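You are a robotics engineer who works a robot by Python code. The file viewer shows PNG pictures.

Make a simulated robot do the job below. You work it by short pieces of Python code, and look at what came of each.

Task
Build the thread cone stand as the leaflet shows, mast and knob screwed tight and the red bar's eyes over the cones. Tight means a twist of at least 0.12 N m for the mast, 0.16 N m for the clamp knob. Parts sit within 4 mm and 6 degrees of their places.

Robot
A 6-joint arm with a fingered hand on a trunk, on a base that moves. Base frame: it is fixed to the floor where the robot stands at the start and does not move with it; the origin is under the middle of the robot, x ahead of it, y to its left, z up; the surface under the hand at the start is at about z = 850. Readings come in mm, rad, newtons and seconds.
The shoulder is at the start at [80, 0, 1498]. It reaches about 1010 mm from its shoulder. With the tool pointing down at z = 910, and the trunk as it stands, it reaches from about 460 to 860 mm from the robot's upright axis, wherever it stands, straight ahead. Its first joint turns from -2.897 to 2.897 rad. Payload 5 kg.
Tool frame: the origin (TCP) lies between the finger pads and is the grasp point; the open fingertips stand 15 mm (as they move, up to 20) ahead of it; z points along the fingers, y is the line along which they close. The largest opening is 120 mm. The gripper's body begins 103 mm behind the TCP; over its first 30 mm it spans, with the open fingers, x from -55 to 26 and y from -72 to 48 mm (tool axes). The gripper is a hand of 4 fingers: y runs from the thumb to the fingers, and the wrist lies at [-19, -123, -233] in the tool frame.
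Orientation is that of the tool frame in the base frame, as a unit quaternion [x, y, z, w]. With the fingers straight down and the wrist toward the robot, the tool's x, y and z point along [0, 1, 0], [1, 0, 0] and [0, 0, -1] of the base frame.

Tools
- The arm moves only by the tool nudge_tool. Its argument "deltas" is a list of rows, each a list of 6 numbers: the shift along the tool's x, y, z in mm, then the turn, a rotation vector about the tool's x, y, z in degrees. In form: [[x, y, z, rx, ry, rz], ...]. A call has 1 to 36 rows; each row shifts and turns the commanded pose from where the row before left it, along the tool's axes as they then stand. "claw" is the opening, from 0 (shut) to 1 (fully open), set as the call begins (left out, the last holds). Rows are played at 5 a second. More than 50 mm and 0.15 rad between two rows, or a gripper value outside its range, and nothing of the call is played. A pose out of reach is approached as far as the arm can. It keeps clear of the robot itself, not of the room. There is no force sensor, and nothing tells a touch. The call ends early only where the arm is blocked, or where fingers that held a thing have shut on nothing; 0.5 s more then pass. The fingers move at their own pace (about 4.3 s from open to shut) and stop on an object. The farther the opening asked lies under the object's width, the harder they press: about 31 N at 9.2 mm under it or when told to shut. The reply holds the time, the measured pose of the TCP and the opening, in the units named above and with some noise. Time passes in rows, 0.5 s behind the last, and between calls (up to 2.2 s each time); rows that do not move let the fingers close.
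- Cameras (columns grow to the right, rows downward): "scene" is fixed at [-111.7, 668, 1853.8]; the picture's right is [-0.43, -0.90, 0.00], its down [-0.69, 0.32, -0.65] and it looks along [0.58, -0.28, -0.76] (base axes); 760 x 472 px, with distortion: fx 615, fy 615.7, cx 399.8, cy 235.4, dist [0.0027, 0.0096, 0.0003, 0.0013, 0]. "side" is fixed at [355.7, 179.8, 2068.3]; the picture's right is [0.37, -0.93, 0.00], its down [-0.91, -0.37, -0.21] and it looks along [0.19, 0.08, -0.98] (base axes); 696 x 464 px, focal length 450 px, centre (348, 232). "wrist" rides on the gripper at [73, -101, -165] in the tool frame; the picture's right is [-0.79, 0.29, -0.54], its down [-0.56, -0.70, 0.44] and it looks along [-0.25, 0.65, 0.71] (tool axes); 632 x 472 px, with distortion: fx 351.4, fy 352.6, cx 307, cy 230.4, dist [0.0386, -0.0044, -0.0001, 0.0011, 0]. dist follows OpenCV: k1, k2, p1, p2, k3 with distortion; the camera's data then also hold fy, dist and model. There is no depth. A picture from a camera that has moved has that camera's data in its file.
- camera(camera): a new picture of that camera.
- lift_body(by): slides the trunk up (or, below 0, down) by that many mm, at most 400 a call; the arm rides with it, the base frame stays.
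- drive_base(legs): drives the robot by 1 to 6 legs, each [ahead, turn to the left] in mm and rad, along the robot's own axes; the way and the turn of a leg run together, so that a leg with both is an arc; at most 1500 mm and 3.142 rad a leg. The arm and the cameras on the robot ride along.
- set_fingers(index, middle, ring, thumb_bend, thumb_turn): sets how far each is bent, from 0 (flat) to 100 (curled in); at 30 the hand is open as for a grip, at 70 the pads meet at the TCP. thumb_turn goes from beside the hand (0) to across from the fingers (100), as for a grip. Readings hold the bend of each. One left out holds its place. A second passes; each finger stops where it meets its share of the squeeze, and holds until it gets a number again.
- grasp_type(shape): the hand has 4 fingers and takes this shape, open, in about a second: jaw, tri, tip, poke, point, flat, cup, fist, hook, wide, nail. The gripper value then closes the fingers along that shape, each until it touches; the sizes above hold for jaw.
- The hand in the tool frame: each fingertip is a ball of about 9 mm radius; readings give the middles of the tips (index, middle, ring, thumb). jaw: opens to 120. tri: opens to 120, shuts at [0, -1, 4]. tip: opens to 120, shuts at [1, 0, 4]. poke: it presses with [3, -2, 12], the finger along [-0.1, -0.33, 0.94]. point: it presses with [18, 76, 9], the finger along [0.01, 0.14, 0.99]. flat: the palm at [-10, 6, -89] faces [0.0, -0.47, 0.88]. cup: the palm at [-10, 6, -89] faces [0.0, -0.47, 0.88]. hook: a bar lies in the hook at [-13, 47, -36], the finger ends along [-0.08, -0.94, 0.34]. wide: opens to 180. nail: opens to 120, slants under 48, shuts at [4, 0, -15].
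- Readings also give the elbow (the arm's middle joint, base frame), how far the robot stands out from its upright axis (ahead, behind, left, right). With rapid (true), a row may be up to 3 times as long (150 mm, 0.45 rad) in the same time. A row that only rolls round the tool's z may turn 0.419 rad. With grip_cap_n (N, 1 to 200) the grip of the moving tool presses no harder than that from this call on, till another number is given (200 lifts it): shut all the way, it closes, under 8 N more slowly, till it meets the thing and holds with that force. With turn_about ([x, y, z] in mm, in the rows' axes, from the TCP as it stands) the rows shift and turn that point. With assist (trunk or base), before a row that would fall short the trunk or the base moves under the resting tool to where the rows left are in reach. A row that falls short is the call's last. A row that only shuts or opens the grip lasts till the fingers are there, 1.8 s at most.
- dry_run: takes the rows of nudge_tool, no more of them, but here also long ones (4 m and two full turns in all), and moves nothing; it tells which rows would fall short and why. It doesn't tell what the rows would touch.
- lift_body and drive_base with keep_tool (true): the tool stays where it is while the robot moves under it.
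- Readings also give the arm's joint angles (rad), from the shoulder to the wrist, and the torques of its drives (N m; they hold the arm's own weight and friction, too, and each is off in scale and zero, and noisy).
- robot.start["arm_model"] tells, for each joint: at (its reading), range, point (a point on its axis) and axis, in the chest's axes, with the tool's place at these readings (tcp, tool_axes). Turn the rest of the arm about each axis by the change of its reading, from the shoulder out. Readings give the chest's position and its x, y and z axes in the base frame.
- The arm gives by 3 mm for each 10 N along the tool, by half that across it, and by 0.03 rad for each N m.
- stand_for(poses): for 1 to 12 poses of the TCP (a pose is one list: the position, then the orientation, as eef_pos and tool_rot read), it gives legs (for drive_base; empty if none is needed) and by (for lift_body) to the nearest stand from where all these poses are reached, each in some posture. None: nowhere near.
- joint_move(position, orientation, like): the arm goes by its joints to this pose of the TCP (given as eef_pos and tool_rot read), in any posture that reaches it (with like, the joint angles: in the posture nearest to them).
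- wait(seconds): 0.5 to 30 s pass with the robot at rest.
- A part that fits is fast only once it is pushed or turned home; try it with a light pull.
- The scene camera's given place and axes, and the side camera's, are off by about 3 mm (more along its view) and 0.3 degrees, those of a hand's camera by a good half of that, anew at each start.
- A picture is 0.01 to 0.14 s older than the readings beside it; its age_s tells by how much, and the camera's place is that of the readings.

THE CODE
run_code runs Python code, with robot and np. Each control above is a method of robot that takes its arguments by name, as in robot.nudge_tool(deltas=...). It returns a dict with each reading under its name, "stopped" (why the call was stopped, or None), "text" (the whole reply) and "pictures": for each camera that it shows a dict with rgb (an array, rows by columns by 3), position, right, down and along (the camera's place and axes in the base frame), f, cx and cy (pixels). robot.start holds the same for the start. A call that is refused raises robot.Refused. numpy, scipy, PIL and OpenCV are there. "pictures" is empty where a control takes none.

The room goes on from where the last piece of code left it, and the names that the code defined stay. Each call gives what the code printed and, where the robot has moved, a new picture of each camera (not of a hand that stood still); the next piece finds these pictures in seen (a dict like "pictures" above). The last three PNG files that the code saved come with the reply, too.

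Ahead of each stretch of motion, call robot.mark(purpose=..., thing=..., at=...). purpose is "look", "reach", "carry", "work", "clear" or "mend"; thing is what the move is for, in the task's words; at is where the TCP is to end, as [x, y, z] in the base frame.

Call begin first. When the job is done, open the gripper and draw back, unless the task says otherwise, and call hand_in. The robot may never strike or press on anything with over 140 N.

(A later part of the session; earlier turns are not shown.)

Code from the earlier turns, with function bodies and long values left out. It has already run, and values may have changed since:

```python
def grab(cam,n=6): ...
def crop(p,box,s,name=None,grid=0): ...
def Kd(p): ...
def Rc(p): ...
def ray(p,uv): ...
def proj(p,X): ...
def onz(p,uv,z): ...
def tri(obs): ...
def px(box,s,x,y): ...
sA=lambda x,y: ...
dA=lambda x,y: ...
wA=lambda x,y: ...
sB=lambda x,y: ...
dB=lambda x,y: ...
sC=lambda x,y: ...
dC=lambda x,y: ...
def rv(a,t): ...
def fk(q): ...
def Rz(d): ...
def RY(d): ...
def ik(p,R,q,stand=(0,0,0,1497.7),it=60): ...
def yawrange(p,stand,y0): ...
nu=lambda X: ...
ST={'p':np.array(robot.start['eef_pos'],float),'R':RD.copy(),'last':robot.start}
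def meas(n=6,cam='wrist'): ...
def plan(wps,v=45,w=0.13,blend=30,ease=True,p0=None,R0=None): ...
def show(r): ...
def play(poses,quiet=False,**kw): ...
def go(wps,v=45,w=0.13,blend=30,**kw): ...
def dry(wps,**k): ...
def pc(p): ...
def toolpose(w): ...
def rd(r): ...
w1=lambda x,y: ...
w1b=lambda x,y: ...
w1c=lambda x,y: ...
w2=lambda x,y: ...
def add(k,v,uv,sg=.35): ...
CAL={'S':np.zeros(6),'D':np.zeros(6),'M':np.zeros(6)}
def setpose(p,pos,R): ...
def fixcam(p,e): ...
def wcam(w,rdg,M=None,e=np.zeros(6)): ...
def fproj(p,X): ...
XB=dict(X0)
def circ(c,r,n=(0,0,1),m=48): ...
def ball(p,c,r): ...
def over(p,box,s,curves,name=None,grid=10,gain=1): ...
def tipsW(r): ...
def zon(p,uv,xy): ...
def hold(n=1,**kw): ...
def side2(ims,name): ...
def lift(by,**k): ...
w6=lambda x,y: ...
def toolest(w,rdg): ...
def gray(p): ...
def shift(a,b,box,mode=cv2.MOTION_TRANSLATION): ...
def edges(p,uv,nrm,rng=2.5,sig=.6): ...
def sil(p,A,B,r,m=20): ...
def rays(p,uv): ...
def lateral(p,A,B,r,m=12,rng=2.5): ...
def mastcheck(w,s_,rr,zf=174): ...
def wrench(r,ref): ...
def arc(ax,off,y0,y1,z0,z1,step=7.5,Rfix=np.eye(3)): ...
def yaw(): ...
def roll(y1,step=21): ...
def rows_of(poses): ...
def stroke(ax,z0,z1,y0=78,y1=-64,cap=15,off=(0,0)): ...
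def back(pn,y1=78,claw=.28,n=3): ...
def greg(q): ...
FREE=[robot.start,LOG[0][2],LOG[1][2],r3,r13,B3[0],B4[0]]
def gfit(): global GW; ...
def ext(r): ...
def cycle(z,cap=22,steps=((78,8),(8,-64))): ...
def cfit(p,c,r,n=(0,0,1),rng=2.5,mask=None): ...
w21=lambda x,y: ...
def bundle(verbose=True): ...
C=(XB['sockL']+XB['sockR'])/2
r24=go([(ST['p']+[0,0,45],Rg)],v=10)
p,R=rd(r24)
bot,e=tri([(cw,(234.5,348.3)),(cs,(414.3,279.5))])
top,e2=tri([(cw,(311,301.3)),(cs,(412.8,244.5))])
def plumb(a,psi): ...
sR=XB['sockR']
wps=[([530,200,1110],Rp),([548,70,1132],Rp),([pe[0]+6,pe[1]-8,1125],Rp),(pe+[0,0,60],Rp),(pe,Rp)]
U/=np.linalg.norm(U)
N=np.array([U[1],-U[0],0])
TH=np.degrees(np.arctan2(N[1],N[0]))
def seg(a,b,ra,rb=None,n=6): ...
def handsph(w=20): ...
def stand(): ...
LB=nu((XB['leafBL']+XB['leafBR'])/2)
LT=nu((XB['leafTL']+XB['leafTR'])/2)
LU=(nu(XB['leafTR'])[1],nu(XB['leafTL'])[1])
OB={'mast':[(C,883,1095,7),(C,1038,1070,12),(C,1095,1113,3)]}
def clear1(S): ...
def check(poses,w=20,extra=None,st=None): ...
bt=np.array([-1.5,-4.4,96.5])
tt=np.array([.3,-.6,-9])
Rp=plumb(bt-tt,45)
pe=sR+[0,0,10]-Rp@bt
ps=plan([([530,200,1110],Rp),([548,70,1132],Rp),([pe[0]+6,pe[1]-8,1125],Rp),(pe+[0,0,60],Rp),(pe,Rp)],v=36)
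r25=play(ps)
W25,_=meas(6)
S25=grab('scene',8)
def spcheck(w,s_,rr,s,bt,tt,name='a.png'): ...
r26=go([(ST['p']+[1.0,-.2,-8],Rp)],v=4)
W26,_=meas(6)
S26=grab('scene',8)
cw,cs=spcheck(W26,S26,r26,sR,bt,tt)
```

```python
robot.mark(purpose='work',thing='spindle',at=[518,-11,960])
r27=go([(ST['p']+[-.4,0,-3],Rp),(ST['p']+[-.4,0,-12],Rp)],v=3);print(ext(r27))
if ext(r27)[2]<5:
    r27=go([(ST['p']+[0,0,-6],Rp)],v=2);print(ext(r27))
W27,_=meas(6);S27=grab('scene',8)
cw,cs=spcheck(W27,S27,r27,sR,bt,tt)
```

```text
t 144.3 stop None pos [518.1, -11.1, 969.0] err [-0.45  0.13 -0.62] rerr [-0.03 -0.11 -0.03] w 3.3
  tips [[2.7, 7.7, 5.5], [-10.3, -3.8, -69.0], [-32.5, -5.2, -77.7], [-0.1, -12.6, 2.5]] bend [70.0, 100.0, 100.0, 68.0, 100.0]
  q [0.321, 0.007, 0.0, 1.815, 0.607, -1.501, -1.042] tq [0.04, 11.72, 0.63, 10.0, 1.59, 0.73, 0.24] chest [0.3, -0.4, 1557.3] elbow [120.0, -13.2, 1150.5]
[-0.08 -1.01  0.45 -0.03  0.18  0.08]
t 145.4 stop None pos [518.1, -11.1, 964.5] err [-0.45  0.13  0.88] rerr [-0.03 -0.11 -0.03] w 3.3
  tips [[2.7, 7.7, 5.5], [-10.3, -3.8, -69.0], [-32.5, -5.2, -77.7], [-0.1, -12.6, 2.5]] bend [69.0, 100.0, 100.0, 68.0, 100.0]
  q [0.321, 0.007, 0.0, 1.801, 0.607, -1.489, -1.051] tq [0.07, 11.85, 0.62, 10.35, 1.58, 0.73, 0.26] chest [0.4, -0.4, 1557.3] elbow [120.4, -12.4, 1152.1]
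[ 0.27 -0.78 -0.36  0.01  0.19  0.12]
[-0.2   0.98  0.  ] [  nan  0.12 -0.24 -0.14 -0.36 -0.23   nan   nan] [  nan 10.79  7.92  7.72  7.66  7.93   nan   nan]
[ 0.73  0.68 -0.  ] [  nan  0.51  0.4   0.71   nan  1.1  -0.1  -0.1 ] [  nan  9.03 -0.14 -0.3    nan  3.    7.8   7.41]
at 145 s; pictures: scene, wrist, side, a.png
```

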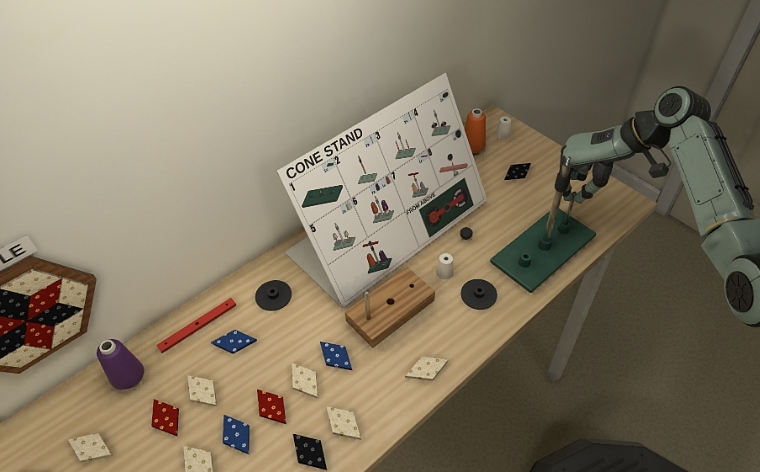

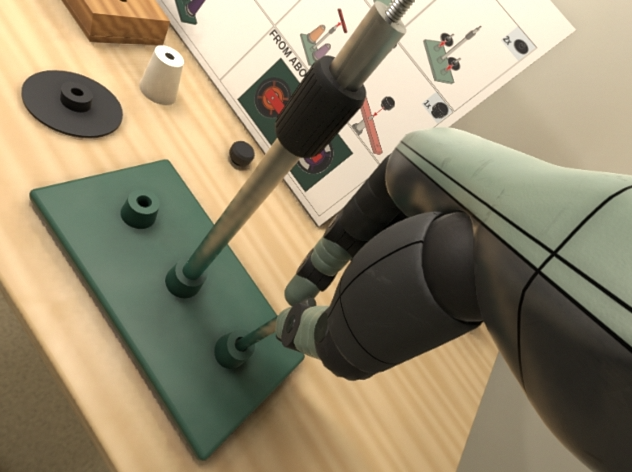

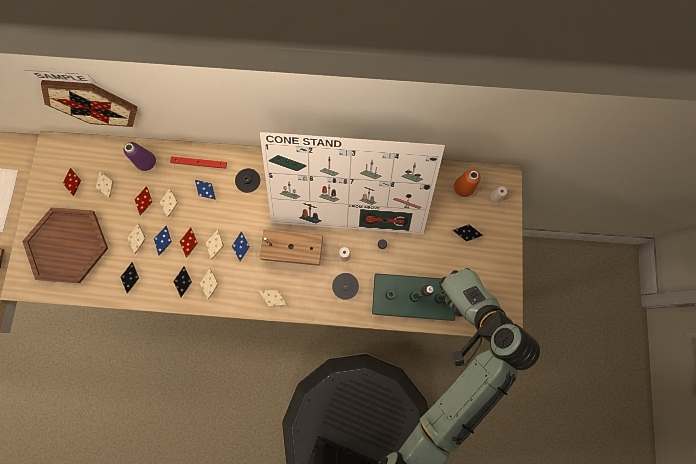

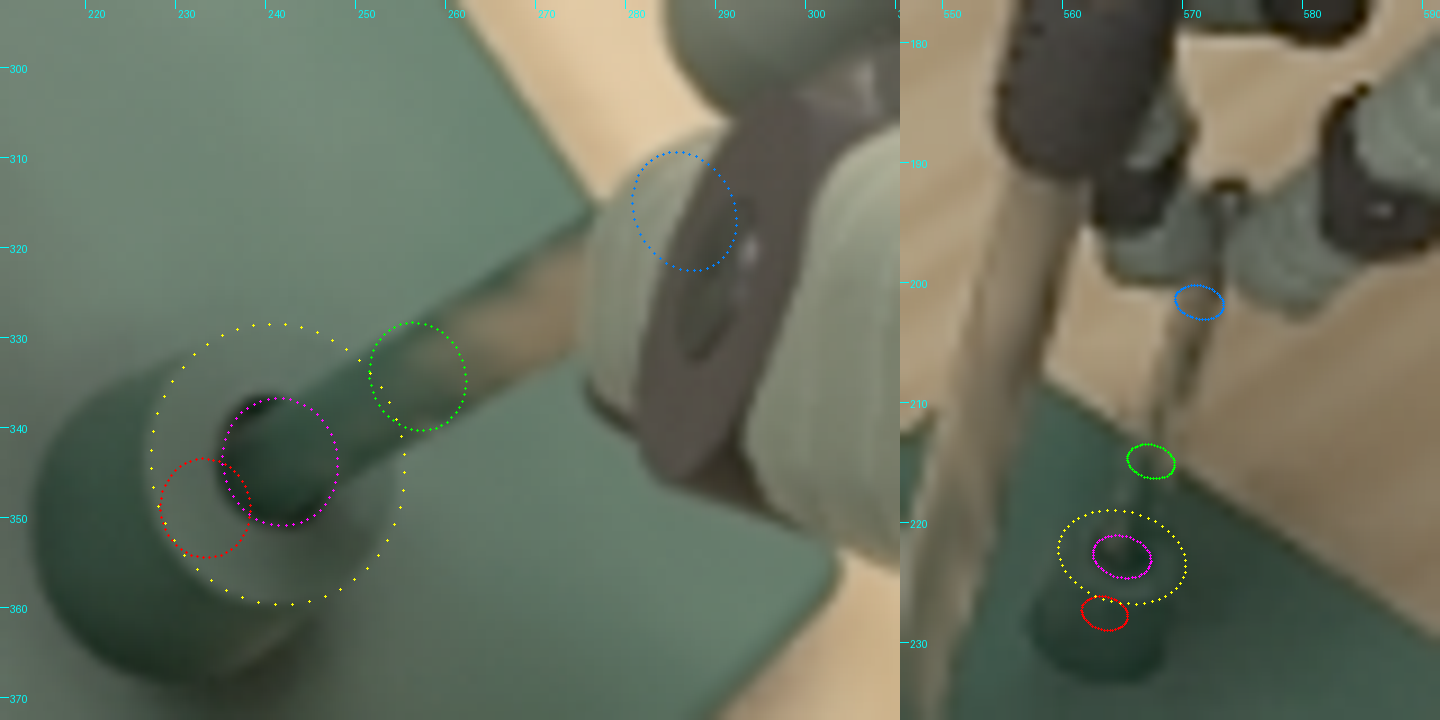

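```python
for i in range(4):
    r28=go([(ST['p']+[0,0,-3],Rp)],v=1.5);e=ext(r28);print(e)
    if e[2]>7:break
W28,_=meas(6);S28=grab('scene',8)
cw,cs=spcheck(W28,S28,r28,sR,bt,tt)
side2([over(w,(270,280,335,335),9,[],gain=1.5) for w in (W27,W28)],'c.png')
```

```text
t 146.1 stop None pos [517.5, -10.1, 963.1] err [-1.05  1.13  2.48] rerr [-0.03 -0.11 -0.03] w 3.3
  tips [[2.7, 7.7, 5.5], [-10.3, -3.8, -69.0], [-32.5, -5.2, -77.7], [-0.1, -12.6, 2.5]] bend [69.0, 100.0, 100.0, 68.0, 100.0]
  q [0.321, 0.005, 0.0, 1.794, 0.607, -1.482, -1.056] tq [0.07, 11.76, 0.68, 10.08, 1.63, 0.75, 0.25] chest [0.4, -0.4, 1557.3] elbow [120.4, -12.4, 1152.1]
[-0.15 -1.02  0.32 -0.04  0.19  0.09]
t 146.8 stop None pos [516.7, -12.6, 959.6] err [-1.85 -1.37  1.98] rerr [-0.03 -0.11 -0.03] w 3.3
  tips [[2.7, 7.7, 5.5], [-10.3, -3.8, -69.0], [-32.5, -5.2, -77.7], [-0.1, -12.6, 2.5]] bend [69.0, 100.0, 100.0, 68.0, 100.0]
  q [0.323, 0.003, 0.0, 1.787, 0.609, -1.475, -1.063] tq [0.54, 11.9, 0.62, 9.56, 1.44, 0.52, 0.25] chest [0.1, -0.3, 1557.3] elbow [117.0, -15.3, 1148.8]
[ 0.16 -0.11  0.65 -0.13  0.06  0.01]
t 147.4 stop None pos [517.1, -12.3, 957.4] err [-1.45 -1.07  2.78] rerr [ 0.03 -0.26 -0.18] w 3.7
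  tips [[2.7, 7.7, 5.5], [-10.3, -3.8, -69.0], [-32.5, -5.2, -77.7], [-0.1, -12.6, 2.5]] bend [69.0, 100.0, 100.0, 68.0, 100.0]
  q [0.323, 0.005, 0.0, 1.782, 0.611, -1.47, -1.065] tq [-0.02, 10.03, 0.57, 8.08, 0.8, 0.23, 0.19] chest [-0.4, -0.3, 1557.4] elbow [117.0, -15.3, 1148.8]
[ 0.41 -0.38  4.73  0.    0.02  0.02]
t 147.8 stop None pos [517.1, -12.1, 956.9] err [-1.45 -0.87  5.28] rerr [-0.12 -0.32 -0.08] w 4.0
  tips [[2.7, 7.7, 5.5], [-10.3, -3.8, -69.0], [-32.5, -5.2, -77.7], [-0.1, -12.6, 2.5]] bend [69.0, 100.0, 100.0, 68.0, 100.0]
  q [0.323, 0.003, 0.0, 1.782, 0.611, -1.466, -1.066] tq [-0.07, 8.33, 0.56, 6.56, 0.47, 0.24, 0.11] chest [-0.6, -0.5, 1557.8] elbow [117.0, -15.3, 1148.8]
[-0.47 -0.91  9.27 -0.03  0.1   0.01]
[-0.2   0.98  0.  ] [  nan -0.   -0.37 -0.65 -0.66 -0.87 -0.25   nan] [  nan  7.57 10.44  7.78  7.72  8.05  6.99   nan]
[ 0.73  0.68 -0.  ] [-0.72   nan  0.     nan   nan   nan  0.1   0.1 ] [12.75   nan 10.45   nan   nan   nan  5.    7.8 ]
at 148 s; pictures: scene, wrist, side, a.png, c.png
```

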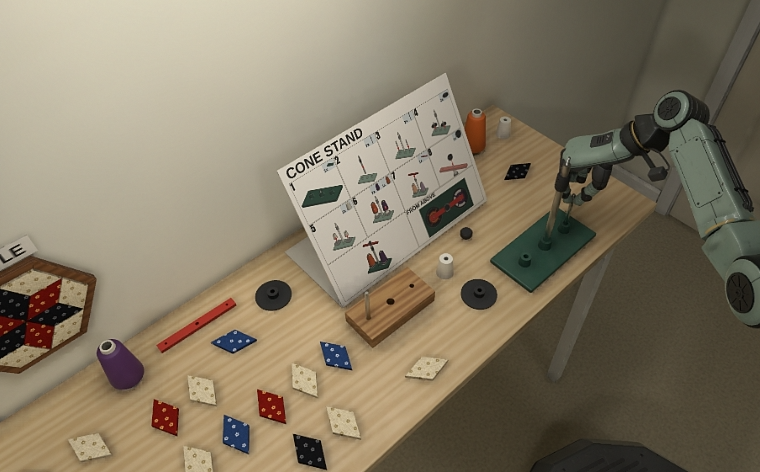

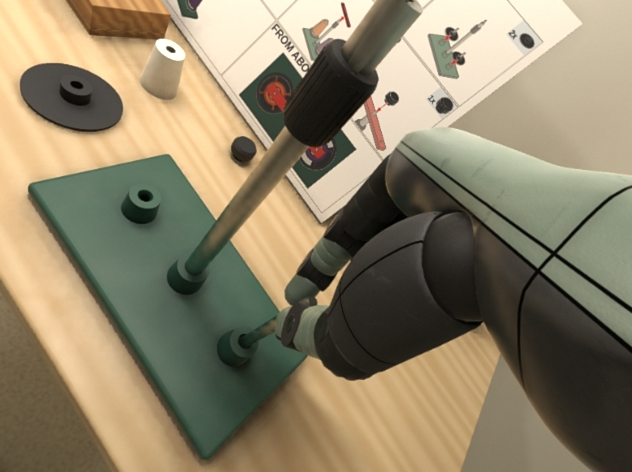

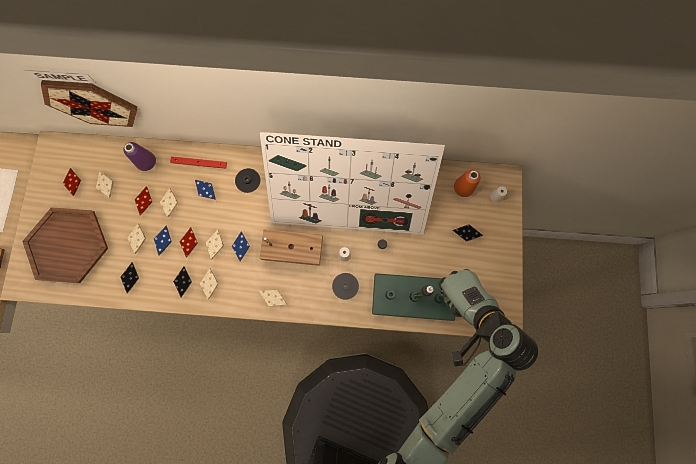

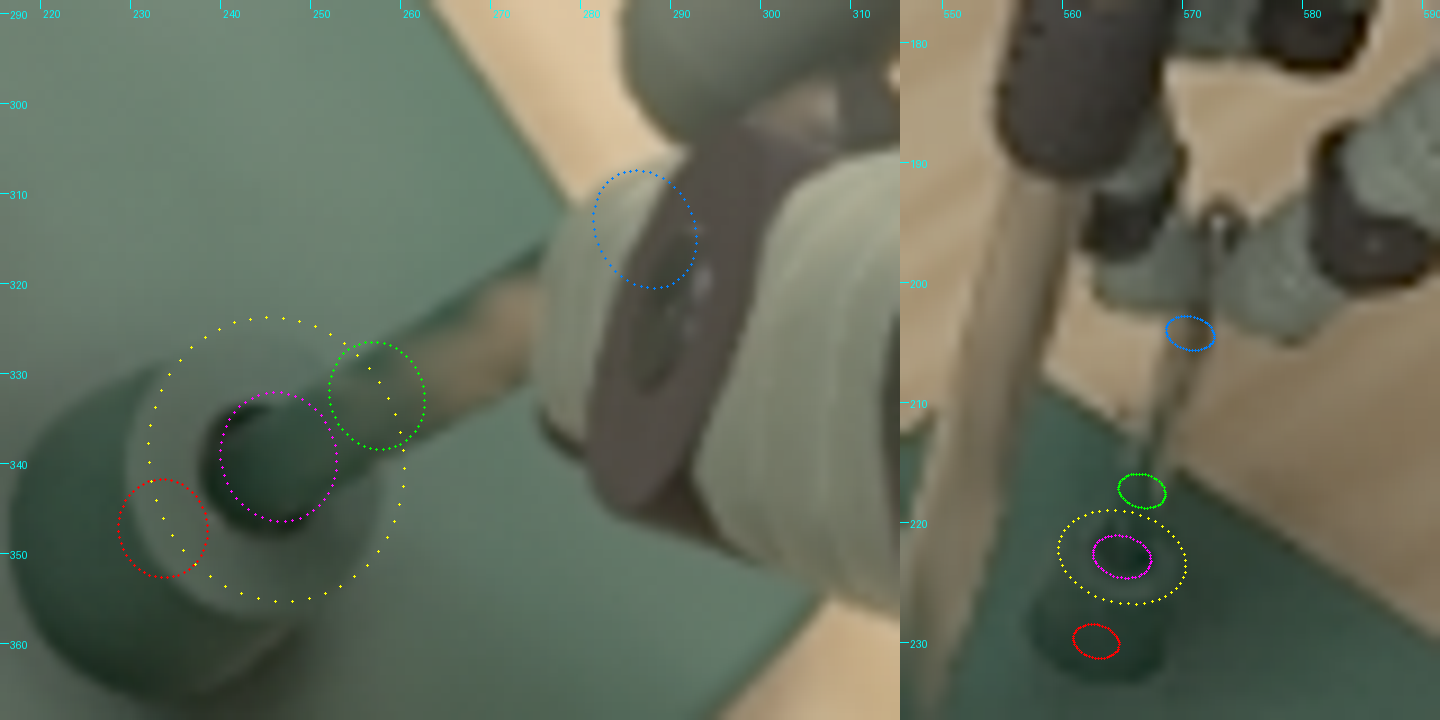

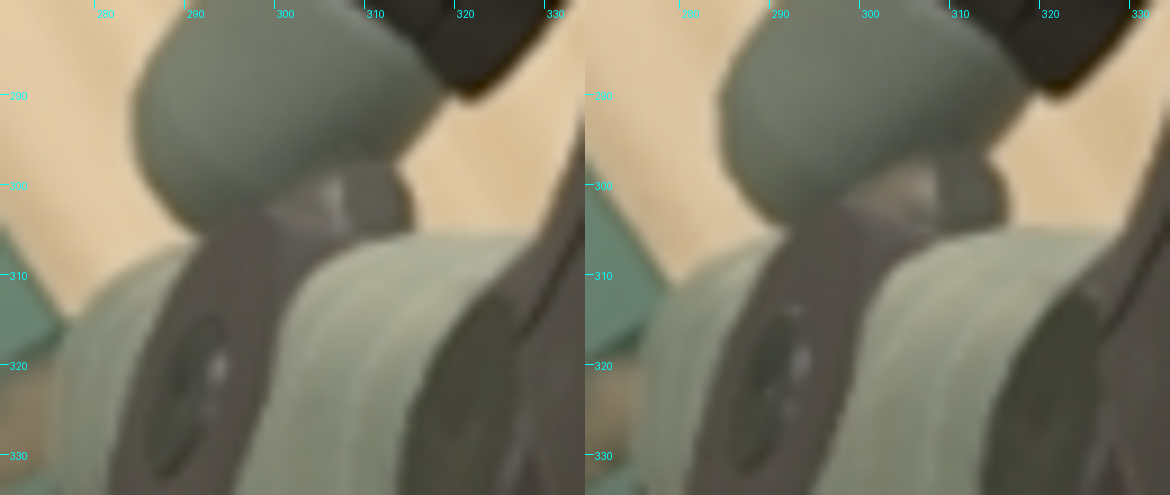

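```python
r29=play([(ST['p'],Rp)]*2+plan([(ST['p']+[0,0,-4.5],Rp)],v=1.5),grip_cap_n=22,claw=0);print(ext(r29))
W29,_=meas(6);S29=grab('scene',8)
r30=go([([518.5,-11.3,958],Rp)],v=3);print(ext(r30))
W30,_=meas(6);S30=grab('scene',8)
side2([over(w,(225,280,325,360),5,[],gain=1.5) for w in (W28,W29,W30)],'c.png')
side2([over(w,(555,180,590,235),12,[],gain=1.5) for w in (S28,S29,S30)],'b.png')
```

```text
t 149.7 stop None pos [514.0, -9.7, 950.6] err [-4.55  1.53  3.48] rerr [ 0.01 -0.   -0.03] w 0.5
  tips [[4.0, 0.6, 3.3], [-11.3, -3.9, -67.8], [-33.3, -6.1, -76.3], [-3.0, -10.6, 3.6]] bend [72.0, 100.0, 100.0, 69.0, 100.0]
  q [0.321, -0.002, 0.0, 1.761, 0.611, -1.454, -1.079] tq [1.08, 14.21, 0.62, 10.37, 0.89, 2.21, 0.06] chest [-1.5, -0.1, 1557.6] elbow [118.1, -8.2, 1152.6]
[-5.56  1.64  2.91  0.02  0.16  0.2 ]
t 151.0 stop None pos [513.8, -9.1, 958.1] err [-4.7  2.2  0.1] rerr [-0.16  0.19  0.08] w 0.0
  tips [[4.0, 0.6, 3.3], [-10.7, -3.1, -69.6], [-32.9, -5.2, -78.0], [-2.8, -9.7, 3.1]] bend [72.0, 100.0, 100.0, 69.0, 100.0]
  q [0.323, 0.0, 0.0, 1.787, 0.609, -1.478, -1.061] tq [1.14, 16.05, 0.59, 12.06, 1.49, 2.29, 0.11] chest [-1.4, -0.3, 1558.2] elbow [116.4, -13.4, 1153.1]
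[-5.03  1.69 -2.12 -0.01  0.15  0.15]
at 151 s; pictures: scene, wrist, side, c.png, b.png
```

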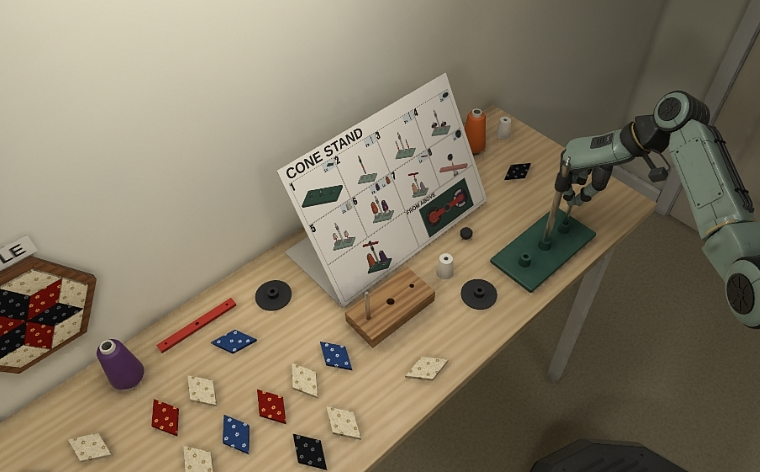

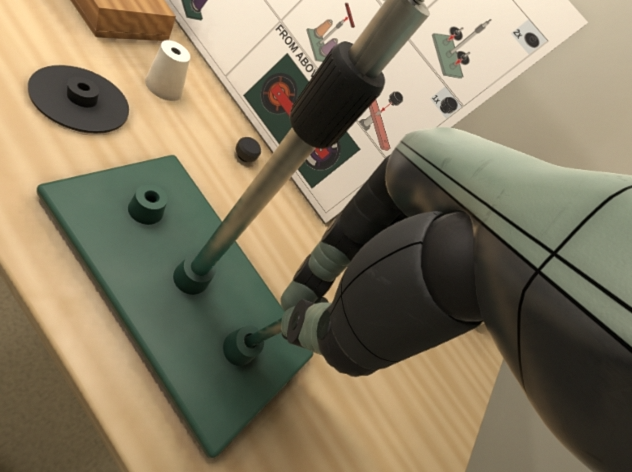

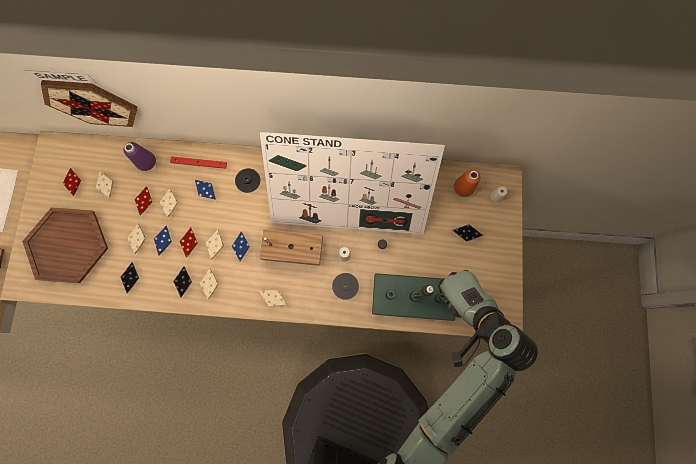

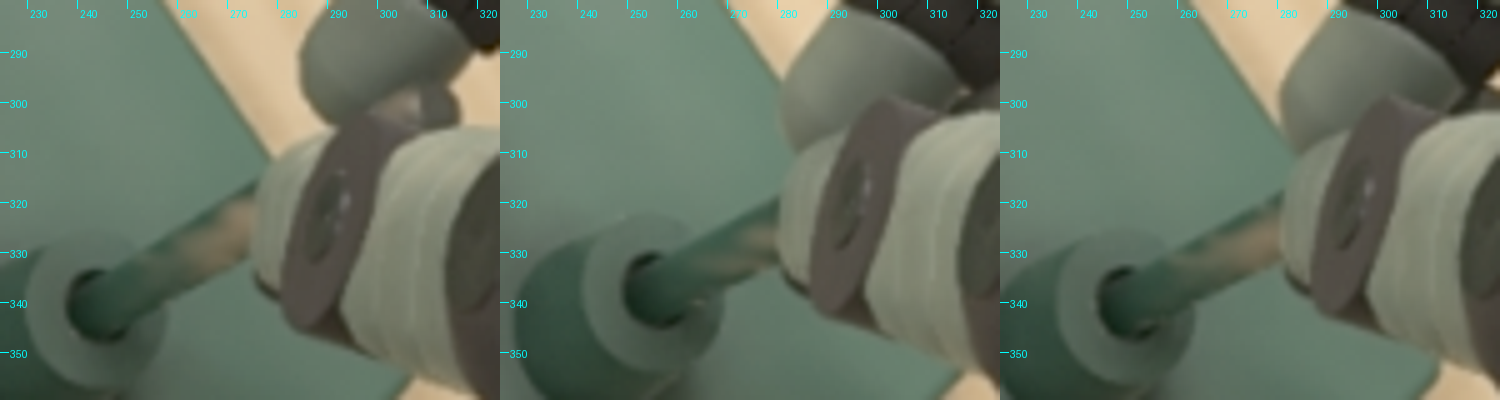

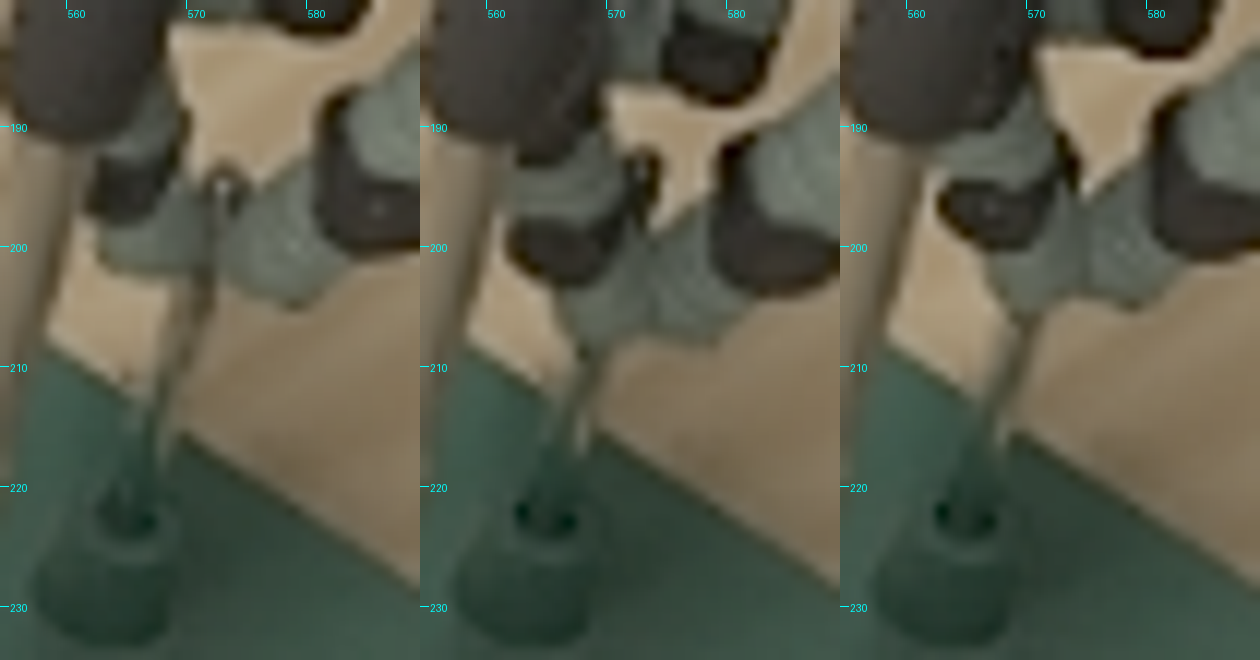

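```python
r31=hold(1,claw=0.17);print(ext(r31))
W31,_=meas(6);S31=grab('scene',8)
cw=wcam(W31,rd(r31));cs=fixcam(S31,CAL['S'])
cv=[circ([sR[0],sR[1],z],4) for z in(967,925)]+[circ(sR,5),circ(sR,11)]
side2([over(cw,(220,275,330,365),8,cv,gain=1.5),over(cs,(555,180,590,235),13,cv,gain=1.5)],'a.png')
for c in(cw,cs):
    sd,a,b=lateral(c,[sR[0],sR[1],890],[sR[0],sR[1],962],4,m=9);print(sd,(a+b)/2,a-b)
```

```text
t 152.2 stop None pos [517.0, -12.0, 959.7] err [-1.5 -0.7  1.7] rerr [-0.09  0.04 -0.07] w 19.9
  tips [[1.6, 18.4, 4.8], [-11.8, -5.4, -55.8], [-32.3, -7.9, -66.3], [-0.1, -19.9, 3.4]] bend [62.0, 93.0, 95.0, 63.0, 100.0]
  q [0.323, 0.003, 0.0, 1.789, 0.609, -1.477, -1.061] tq [0.0, 11.6, 0.64, 10.34, 1.53, 0.72, 0.25] chest [-1.0, -0.6, 1558.2] elbow [118.5, -11.8, 1149.5]
[ 0.34 -0.81 -0.17  0.04  0.21  0.14]
[-0.2   0.98  0.  ] [ 0.03  0.34  0.2   0.35   nan -0.28   nan  0.26  0.3 ] [8.07 7.73 7.87 7.81  nan 7.08  nan 7.71 7.72]
[ 0.73  0.68 -0.  ] [ 2.54 -0.81 -0.61  0.5    nan   nan   nan -0.59   nan] [ 4.14  2.33 -0.06  2.59   nan   nan   nan  7.21   nan]
at 152 s; pictures: scene, wrist, side, a.png
```

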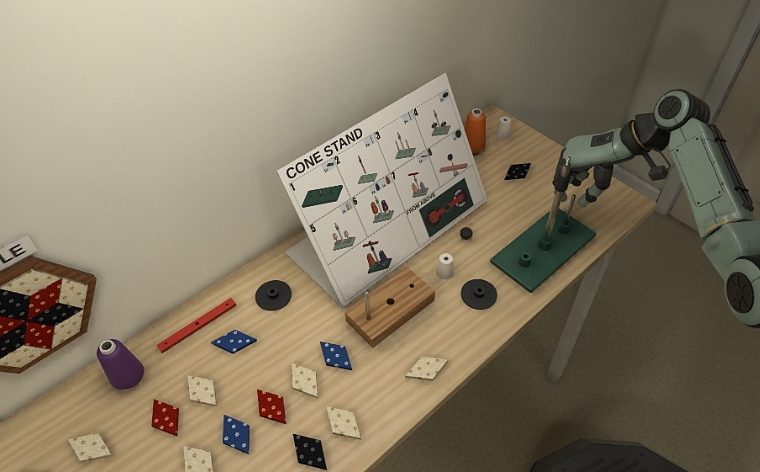

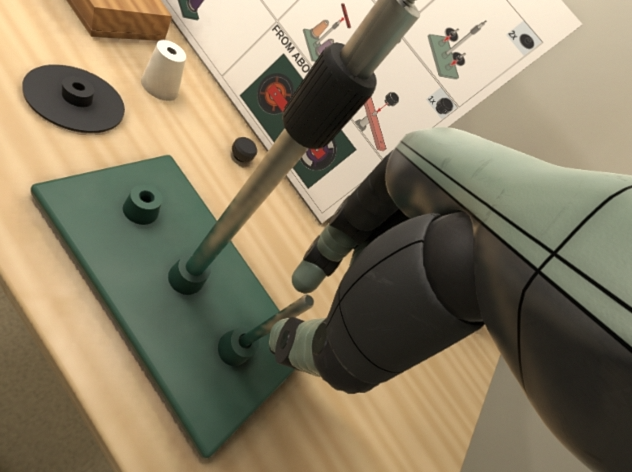

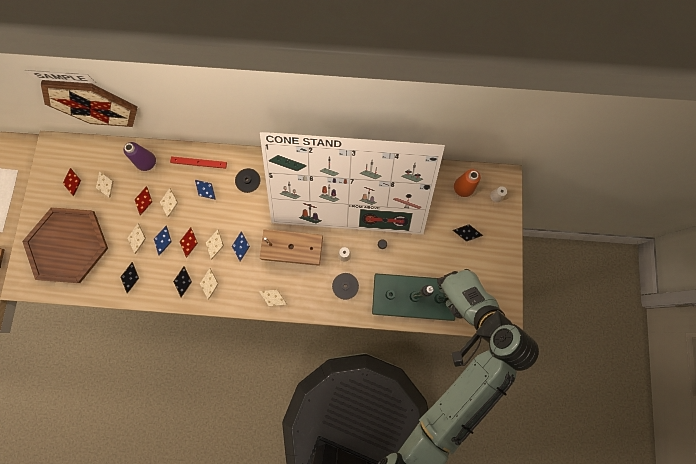

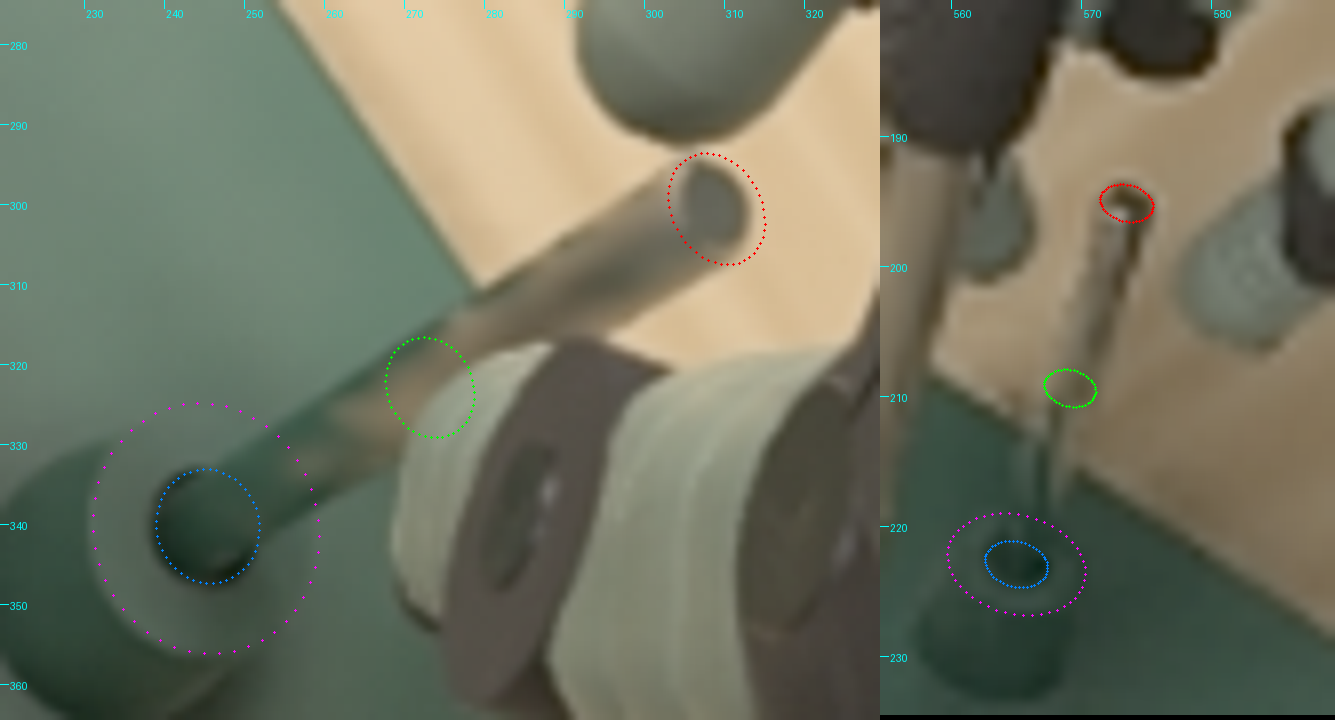

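```python
ST['p']=ST['p']+[-.9,-.2,1.3]
Rk=RY(45);tp_=np.array([3,-2,12.])
pk=np.array([sR[0],sR[1],967.])-Rk@tp_
r=go([(pk+[0,0,8],Rk)],v=12)
r32=robot.grasp_type(shape='poke');show(r32);ST['last']=r32;FREE+= [r31,r32];gfit()
W32,_=meas(6);S32=grab('scene',8)
cw=wcam(W32,rd(r32));cs=fixcam(S32,CAL['S'])
t=tipsW(r32)[0];print(t)
side2([over(cw,(220,275,330,365),8,cv+[ball(cw,t,8),circ([sR[0],sR[1],t[2]],1)],gain=1.5),over(cs,(555,175,595,230),13,cv+[ball(cs,t,8),circ([sR[0],sR[1],t[2]],1)],gain=1.5)],'a.png')
```

```text
t 153.3 stop None pos [520.6, -12.2, 986.8] err [-0.13  0.09 -0.2 ] rerr [ 0.11 -0.04 -0.18] w 19.4
  tips [[1.6, 18.4, 4.8], [-11.0, -3.7, -56.0], [-32.3, -7.9, -66.3], [-0.1, -19.9, 3.4]] bend [62.0, 93.0, 95.0, 63.0, 100.0]
  q [0.3, 0.024, 0.0, 1.857, 0.562, -1.548, -0.998] tq [-0.42, 12.73, 0.73, 9.86, 1.52, 0.68, 0.33] chest [-0.9, -0.7, 1558.2] elbow [127.6, -14.8, 1153.4]
t 154.9 stop None pos [522.1, -13.0, 984.8] err [ 1.37 -0.71 -2.2 ] rerr [0.15 0.06 0.08] w 0.0
  tips [[4.1, 2.1, 4.4], [-11.8, -3.1, -53.3], [-32.7, -8.2, -59.6], [16.7, -1.9, -43.5]] bend [70.0, 91.0, 92.0, 100.0, 89.0]
  q [0.3, 0.026, 0.0, 1.855, 0.564, -1.55, -1.004] tq [0.49, 12.04, 0.7, 10.01, 1.45, 0.57, 0.26] chest [2.8, -1.0, 1557.2] elbow [130.5, -15.6, 1156.2]
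[520.68  -8.61 980.41]
at 155 s; pictures: scene, wrist, side, a.png
```

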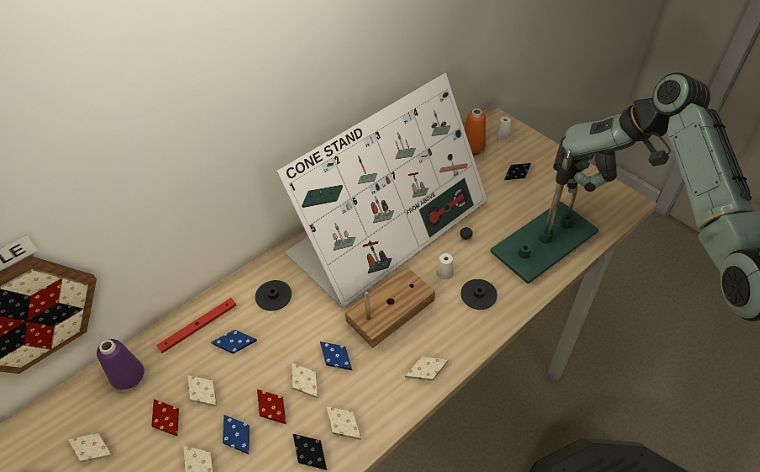

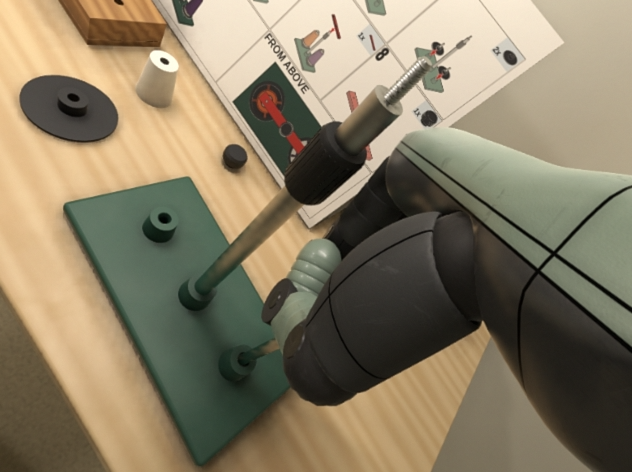

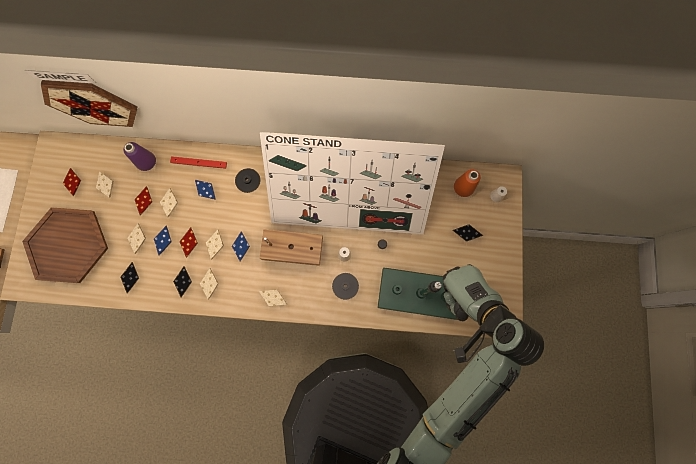

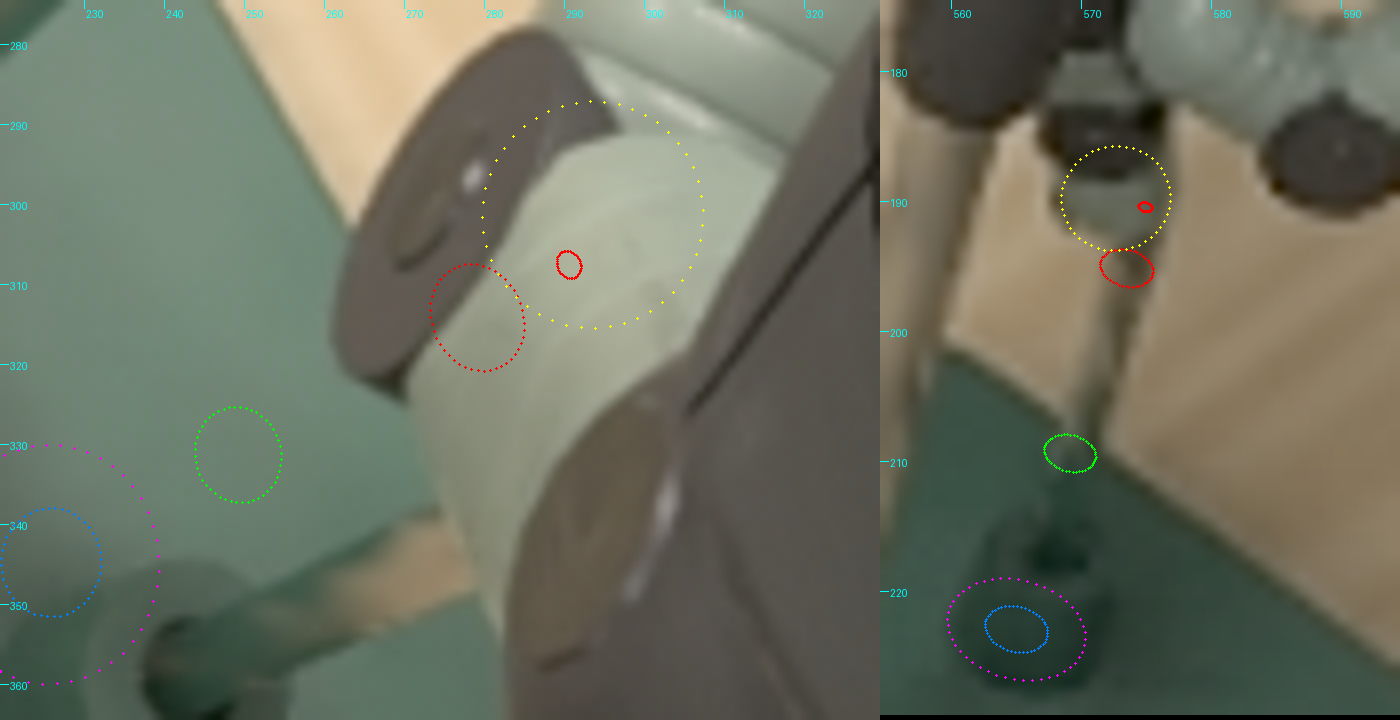

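```python
print(ext(r32),r32['text'])
D32=grab('side',8);cd=fixcam(D32,CAL['D'])
a=onz(cw,(164,217),883);b=onz(cw,(243.5,358.5),883);print(a,b,np.linalg.norm(a-b))
f=cfit(cw,a,5);print(f);a=onz(cw,f[0],883);print(a)
print('scene',onz(cs,(525.3,248),883),onz(cs,(568,217),883),'side',onz(cd,(397,288),883))
print('ref',cfit(cw,XB['discA'],4),cfit(cw,XB['adA'],4.2))
over(cw,(50,20,480,472),3,[],'a.png',20,gain=1.4)
side2([over(cs,(485,130,625,295),5,[],gain=1.5),over(cd,(370,255,490,330),6,[],gain=1.5)],'b.png')
```

```text
[ 0.81  0.4  -0.21 -0.03  0.08  0.  ] clock: 154.9
eef_pos: [522.1, -13.0, 984.8]
tool_rot: [0.382, 0.924, 0.001, -0.001]
gripper_width: 0.0
shape: poke
bend: [70.0, 91.0, 92.0, 100.0, 89.0]
fingertips: [[4.1, 2.1, 4.4], [-11.8, -3.1, -53.3], [-32.7, -8.2, -59.6], [16.7, -1.9, -43.5]]
joint angles: [0.3, 0.026, 0.0, 1.855, 0.564, -1.55, -1.004]
joint torques: [0.49, 12.04, 0.7, 10.01, 1.45, 0.57, 0.26]
elbow: [130.5, -15.6, 1156.2]
trunk travel left (down, up): [-837.0, 3.0]
robot x, y, heading: [1.0, -1.1, -0.002]
stands out: [591.0, 296.0, 338.0, 338.0]
chest position: [2.8, -1.0, 1557.2]
chest axes: [[1.0, -0.0003, -0.0017], [0.0003, 1.0, 0.0007], [0.0017, -0.0007, 1.0]]
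[497.13 101.05 883.  ] [527.69 -25.57 883.  ] 130.2603833471295
(array([164.29, 217.61]), np.float64(4.938755635358779), 0.10919841354359233, array([0.29, 0.61]))
[497.23 100.48 883.  ]
scene [495.34 101.32 883.  ] [528.4  -27.14 883.  ] side [498.67 101.6  883.  ]
ref (array([73.03, 97.11]), np.float64(4.025719967797012), 0.09163070097724829, array([0.62, 0.39])) (array([164.18,  60.68]), np.float64(3.8149478377088553), 0.09848182039150452, array([0.67, 1.02]))
at 155 s; pictures: a.png, b.png
```

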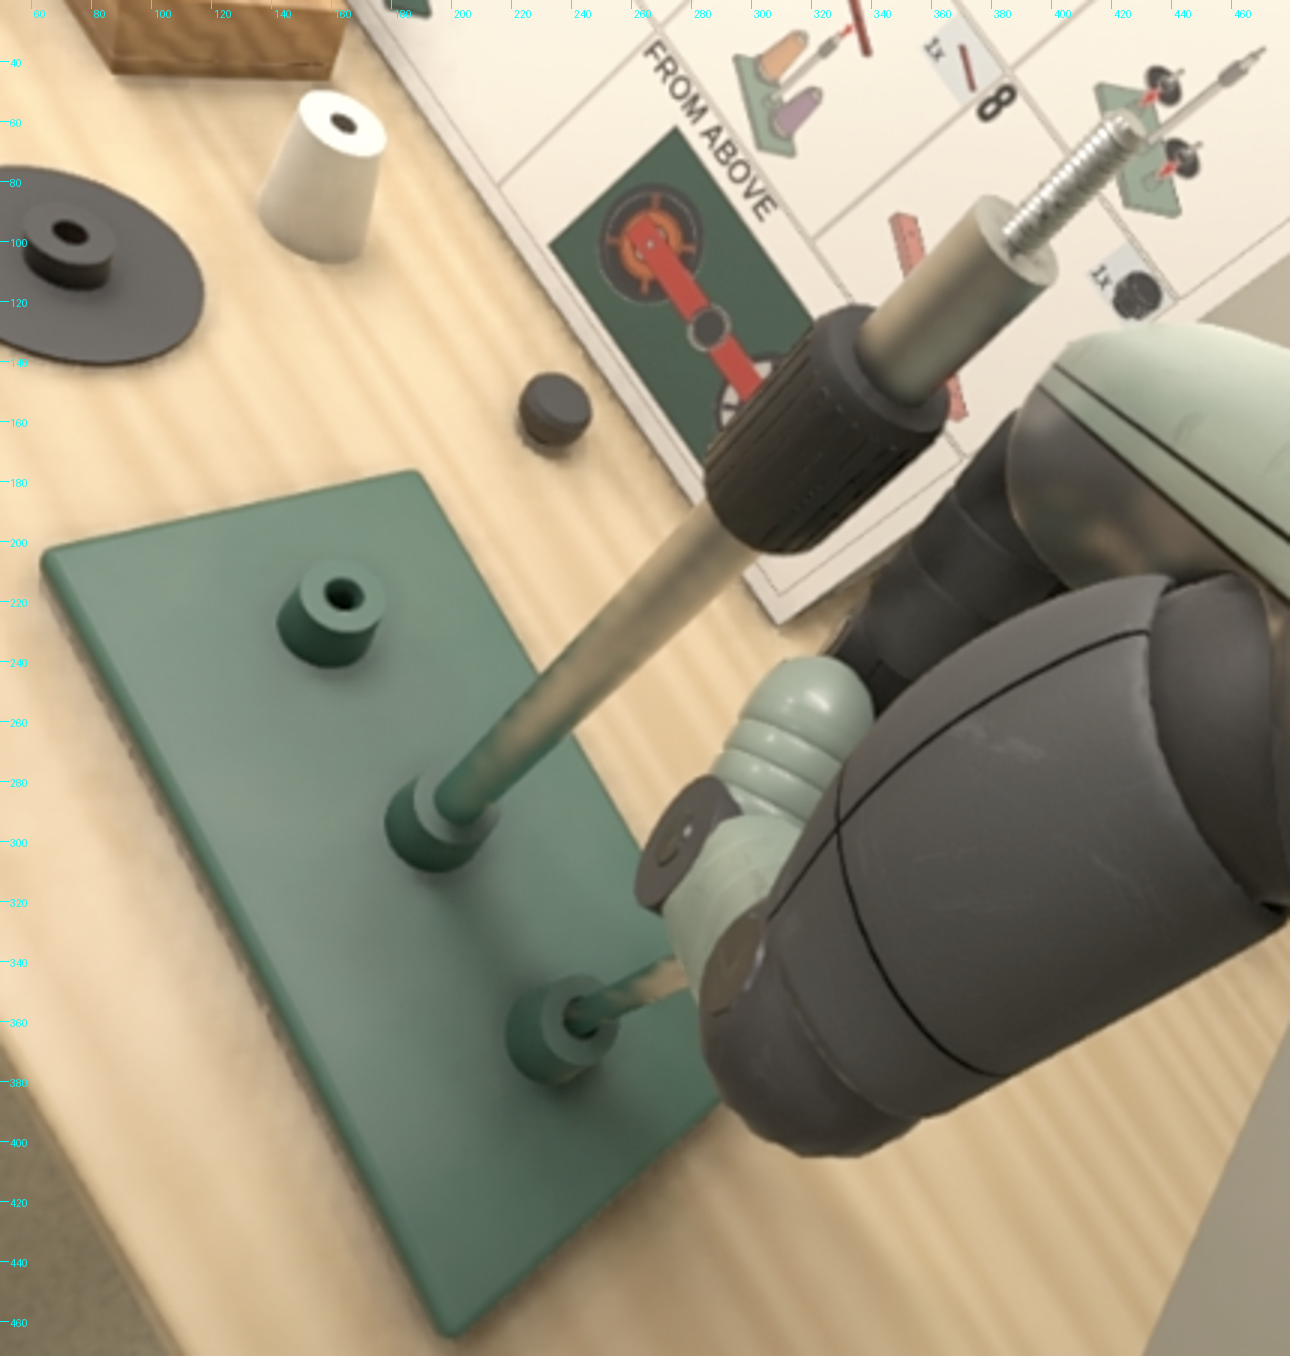

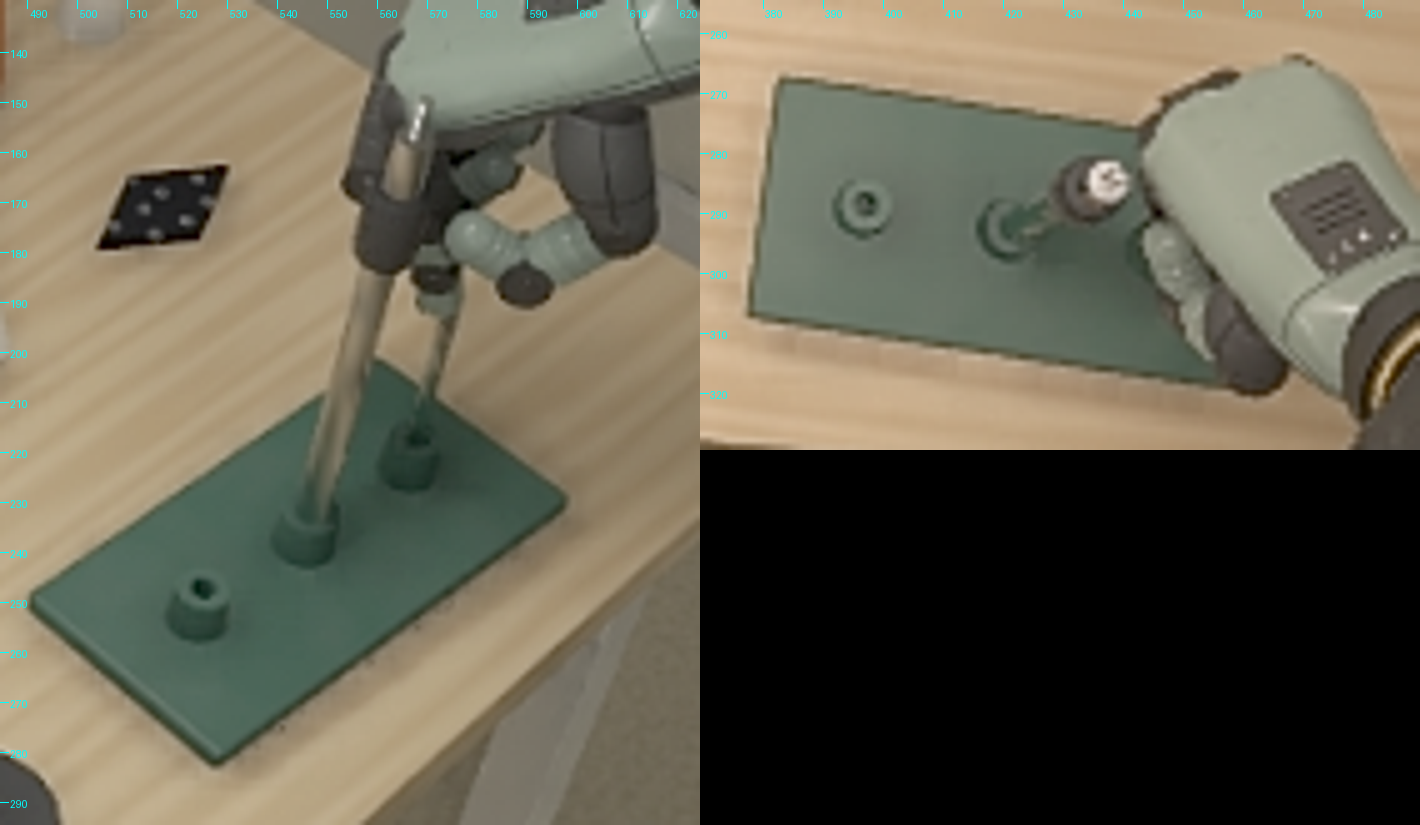

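```python
W33,_=meas(8);S33=grab('scene',10);D33=grab('side',10)
print(shift(S32,S33,(485,235,560,295)),shift(W32,W33,(55,170,200,260)),shift(W32,W33,(10,60,130,150)))
cw=wcam(W33,rd(r32));cs=fixcam(S33,CAL['S']);cd=fixcam(D33,CAL['D'])
L0=np.array([497.2,100.8,883]);R0_=np.array([527.8,-25.8,883])
for c in(cw,cs,cd):
    for X in(L0,R0_):
        for ra_ in(5,11):
            f=cfit(c,X,ra_)
            if f:print(ra_,onz(c,f[0],883),round(f[1],2),round(f[2],2))
    print()
def rect(c,u,n,a,b,z):
    P=[np.array([c[0],c[1],z])+u*a*i+n*b*j for i,j in[(1,1),(1,-1),(-1,-1),(-1,1),(1,1)]]
    return np.vstack([np.linspace(P[i],P[i+1],25) for i in range(4)])
C2=(L0+R0_)/2;U2=(L0-R0_)/np.linalg.norm(L0-R0_);N2=np.array([U2[1],-U2[0],0])
cv=[circ(L0,5),circ(R0_,5),circ(R0_+[0,0,84],4),circ(C2+[0,0,212],7),rect(C2,U2,N2,110,55,864),circ(R0_+[0,0,42],4),circ(C2,12)]
side2([over(cw,(200,300,300,400),7,cv,gain=1.6),over(cs,(485,140,605,290),6,cv,gain=1.6)],'a.png')
over(cw,(50,20,480,472),3,cv,'b.png',20,gain=1.4)
```

```text
(1.0, array([ 0., -0.], dtype=float32), 0.0) (1.0, array([0., 0.], dtype=float32), 0.0) (1.0, array([-0.,  0.], dtype=float32), 0.0)
5 [497.23 100.46 883.  ] 4.94 0.1
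11 [496.89 100.03 883.  ] 10.99 0.11
5 [527.81 -25.75 883.  ] 5.37 0.14
11 [527.29 -25.84 883.  ] 10.91 0.1

5 [497.03 100.39 883.  ] 4.49 0.18
5 [527.44 -26.88 883.  ] 4.69 0.21
11 [528.15 -22.35 883.  ] 9.07 0.32

5 [497.57 100.86 883.  ] 5.13 0.15
11 [494.48 101.57 883.  ] 7.95 0.11
5 [529.53 -25.86 883.  ] 9.25 0.22
11 [529.74 -29.19 883.  ] 12.26 0.22
at 155 s; pictures: a.png, b.png
```

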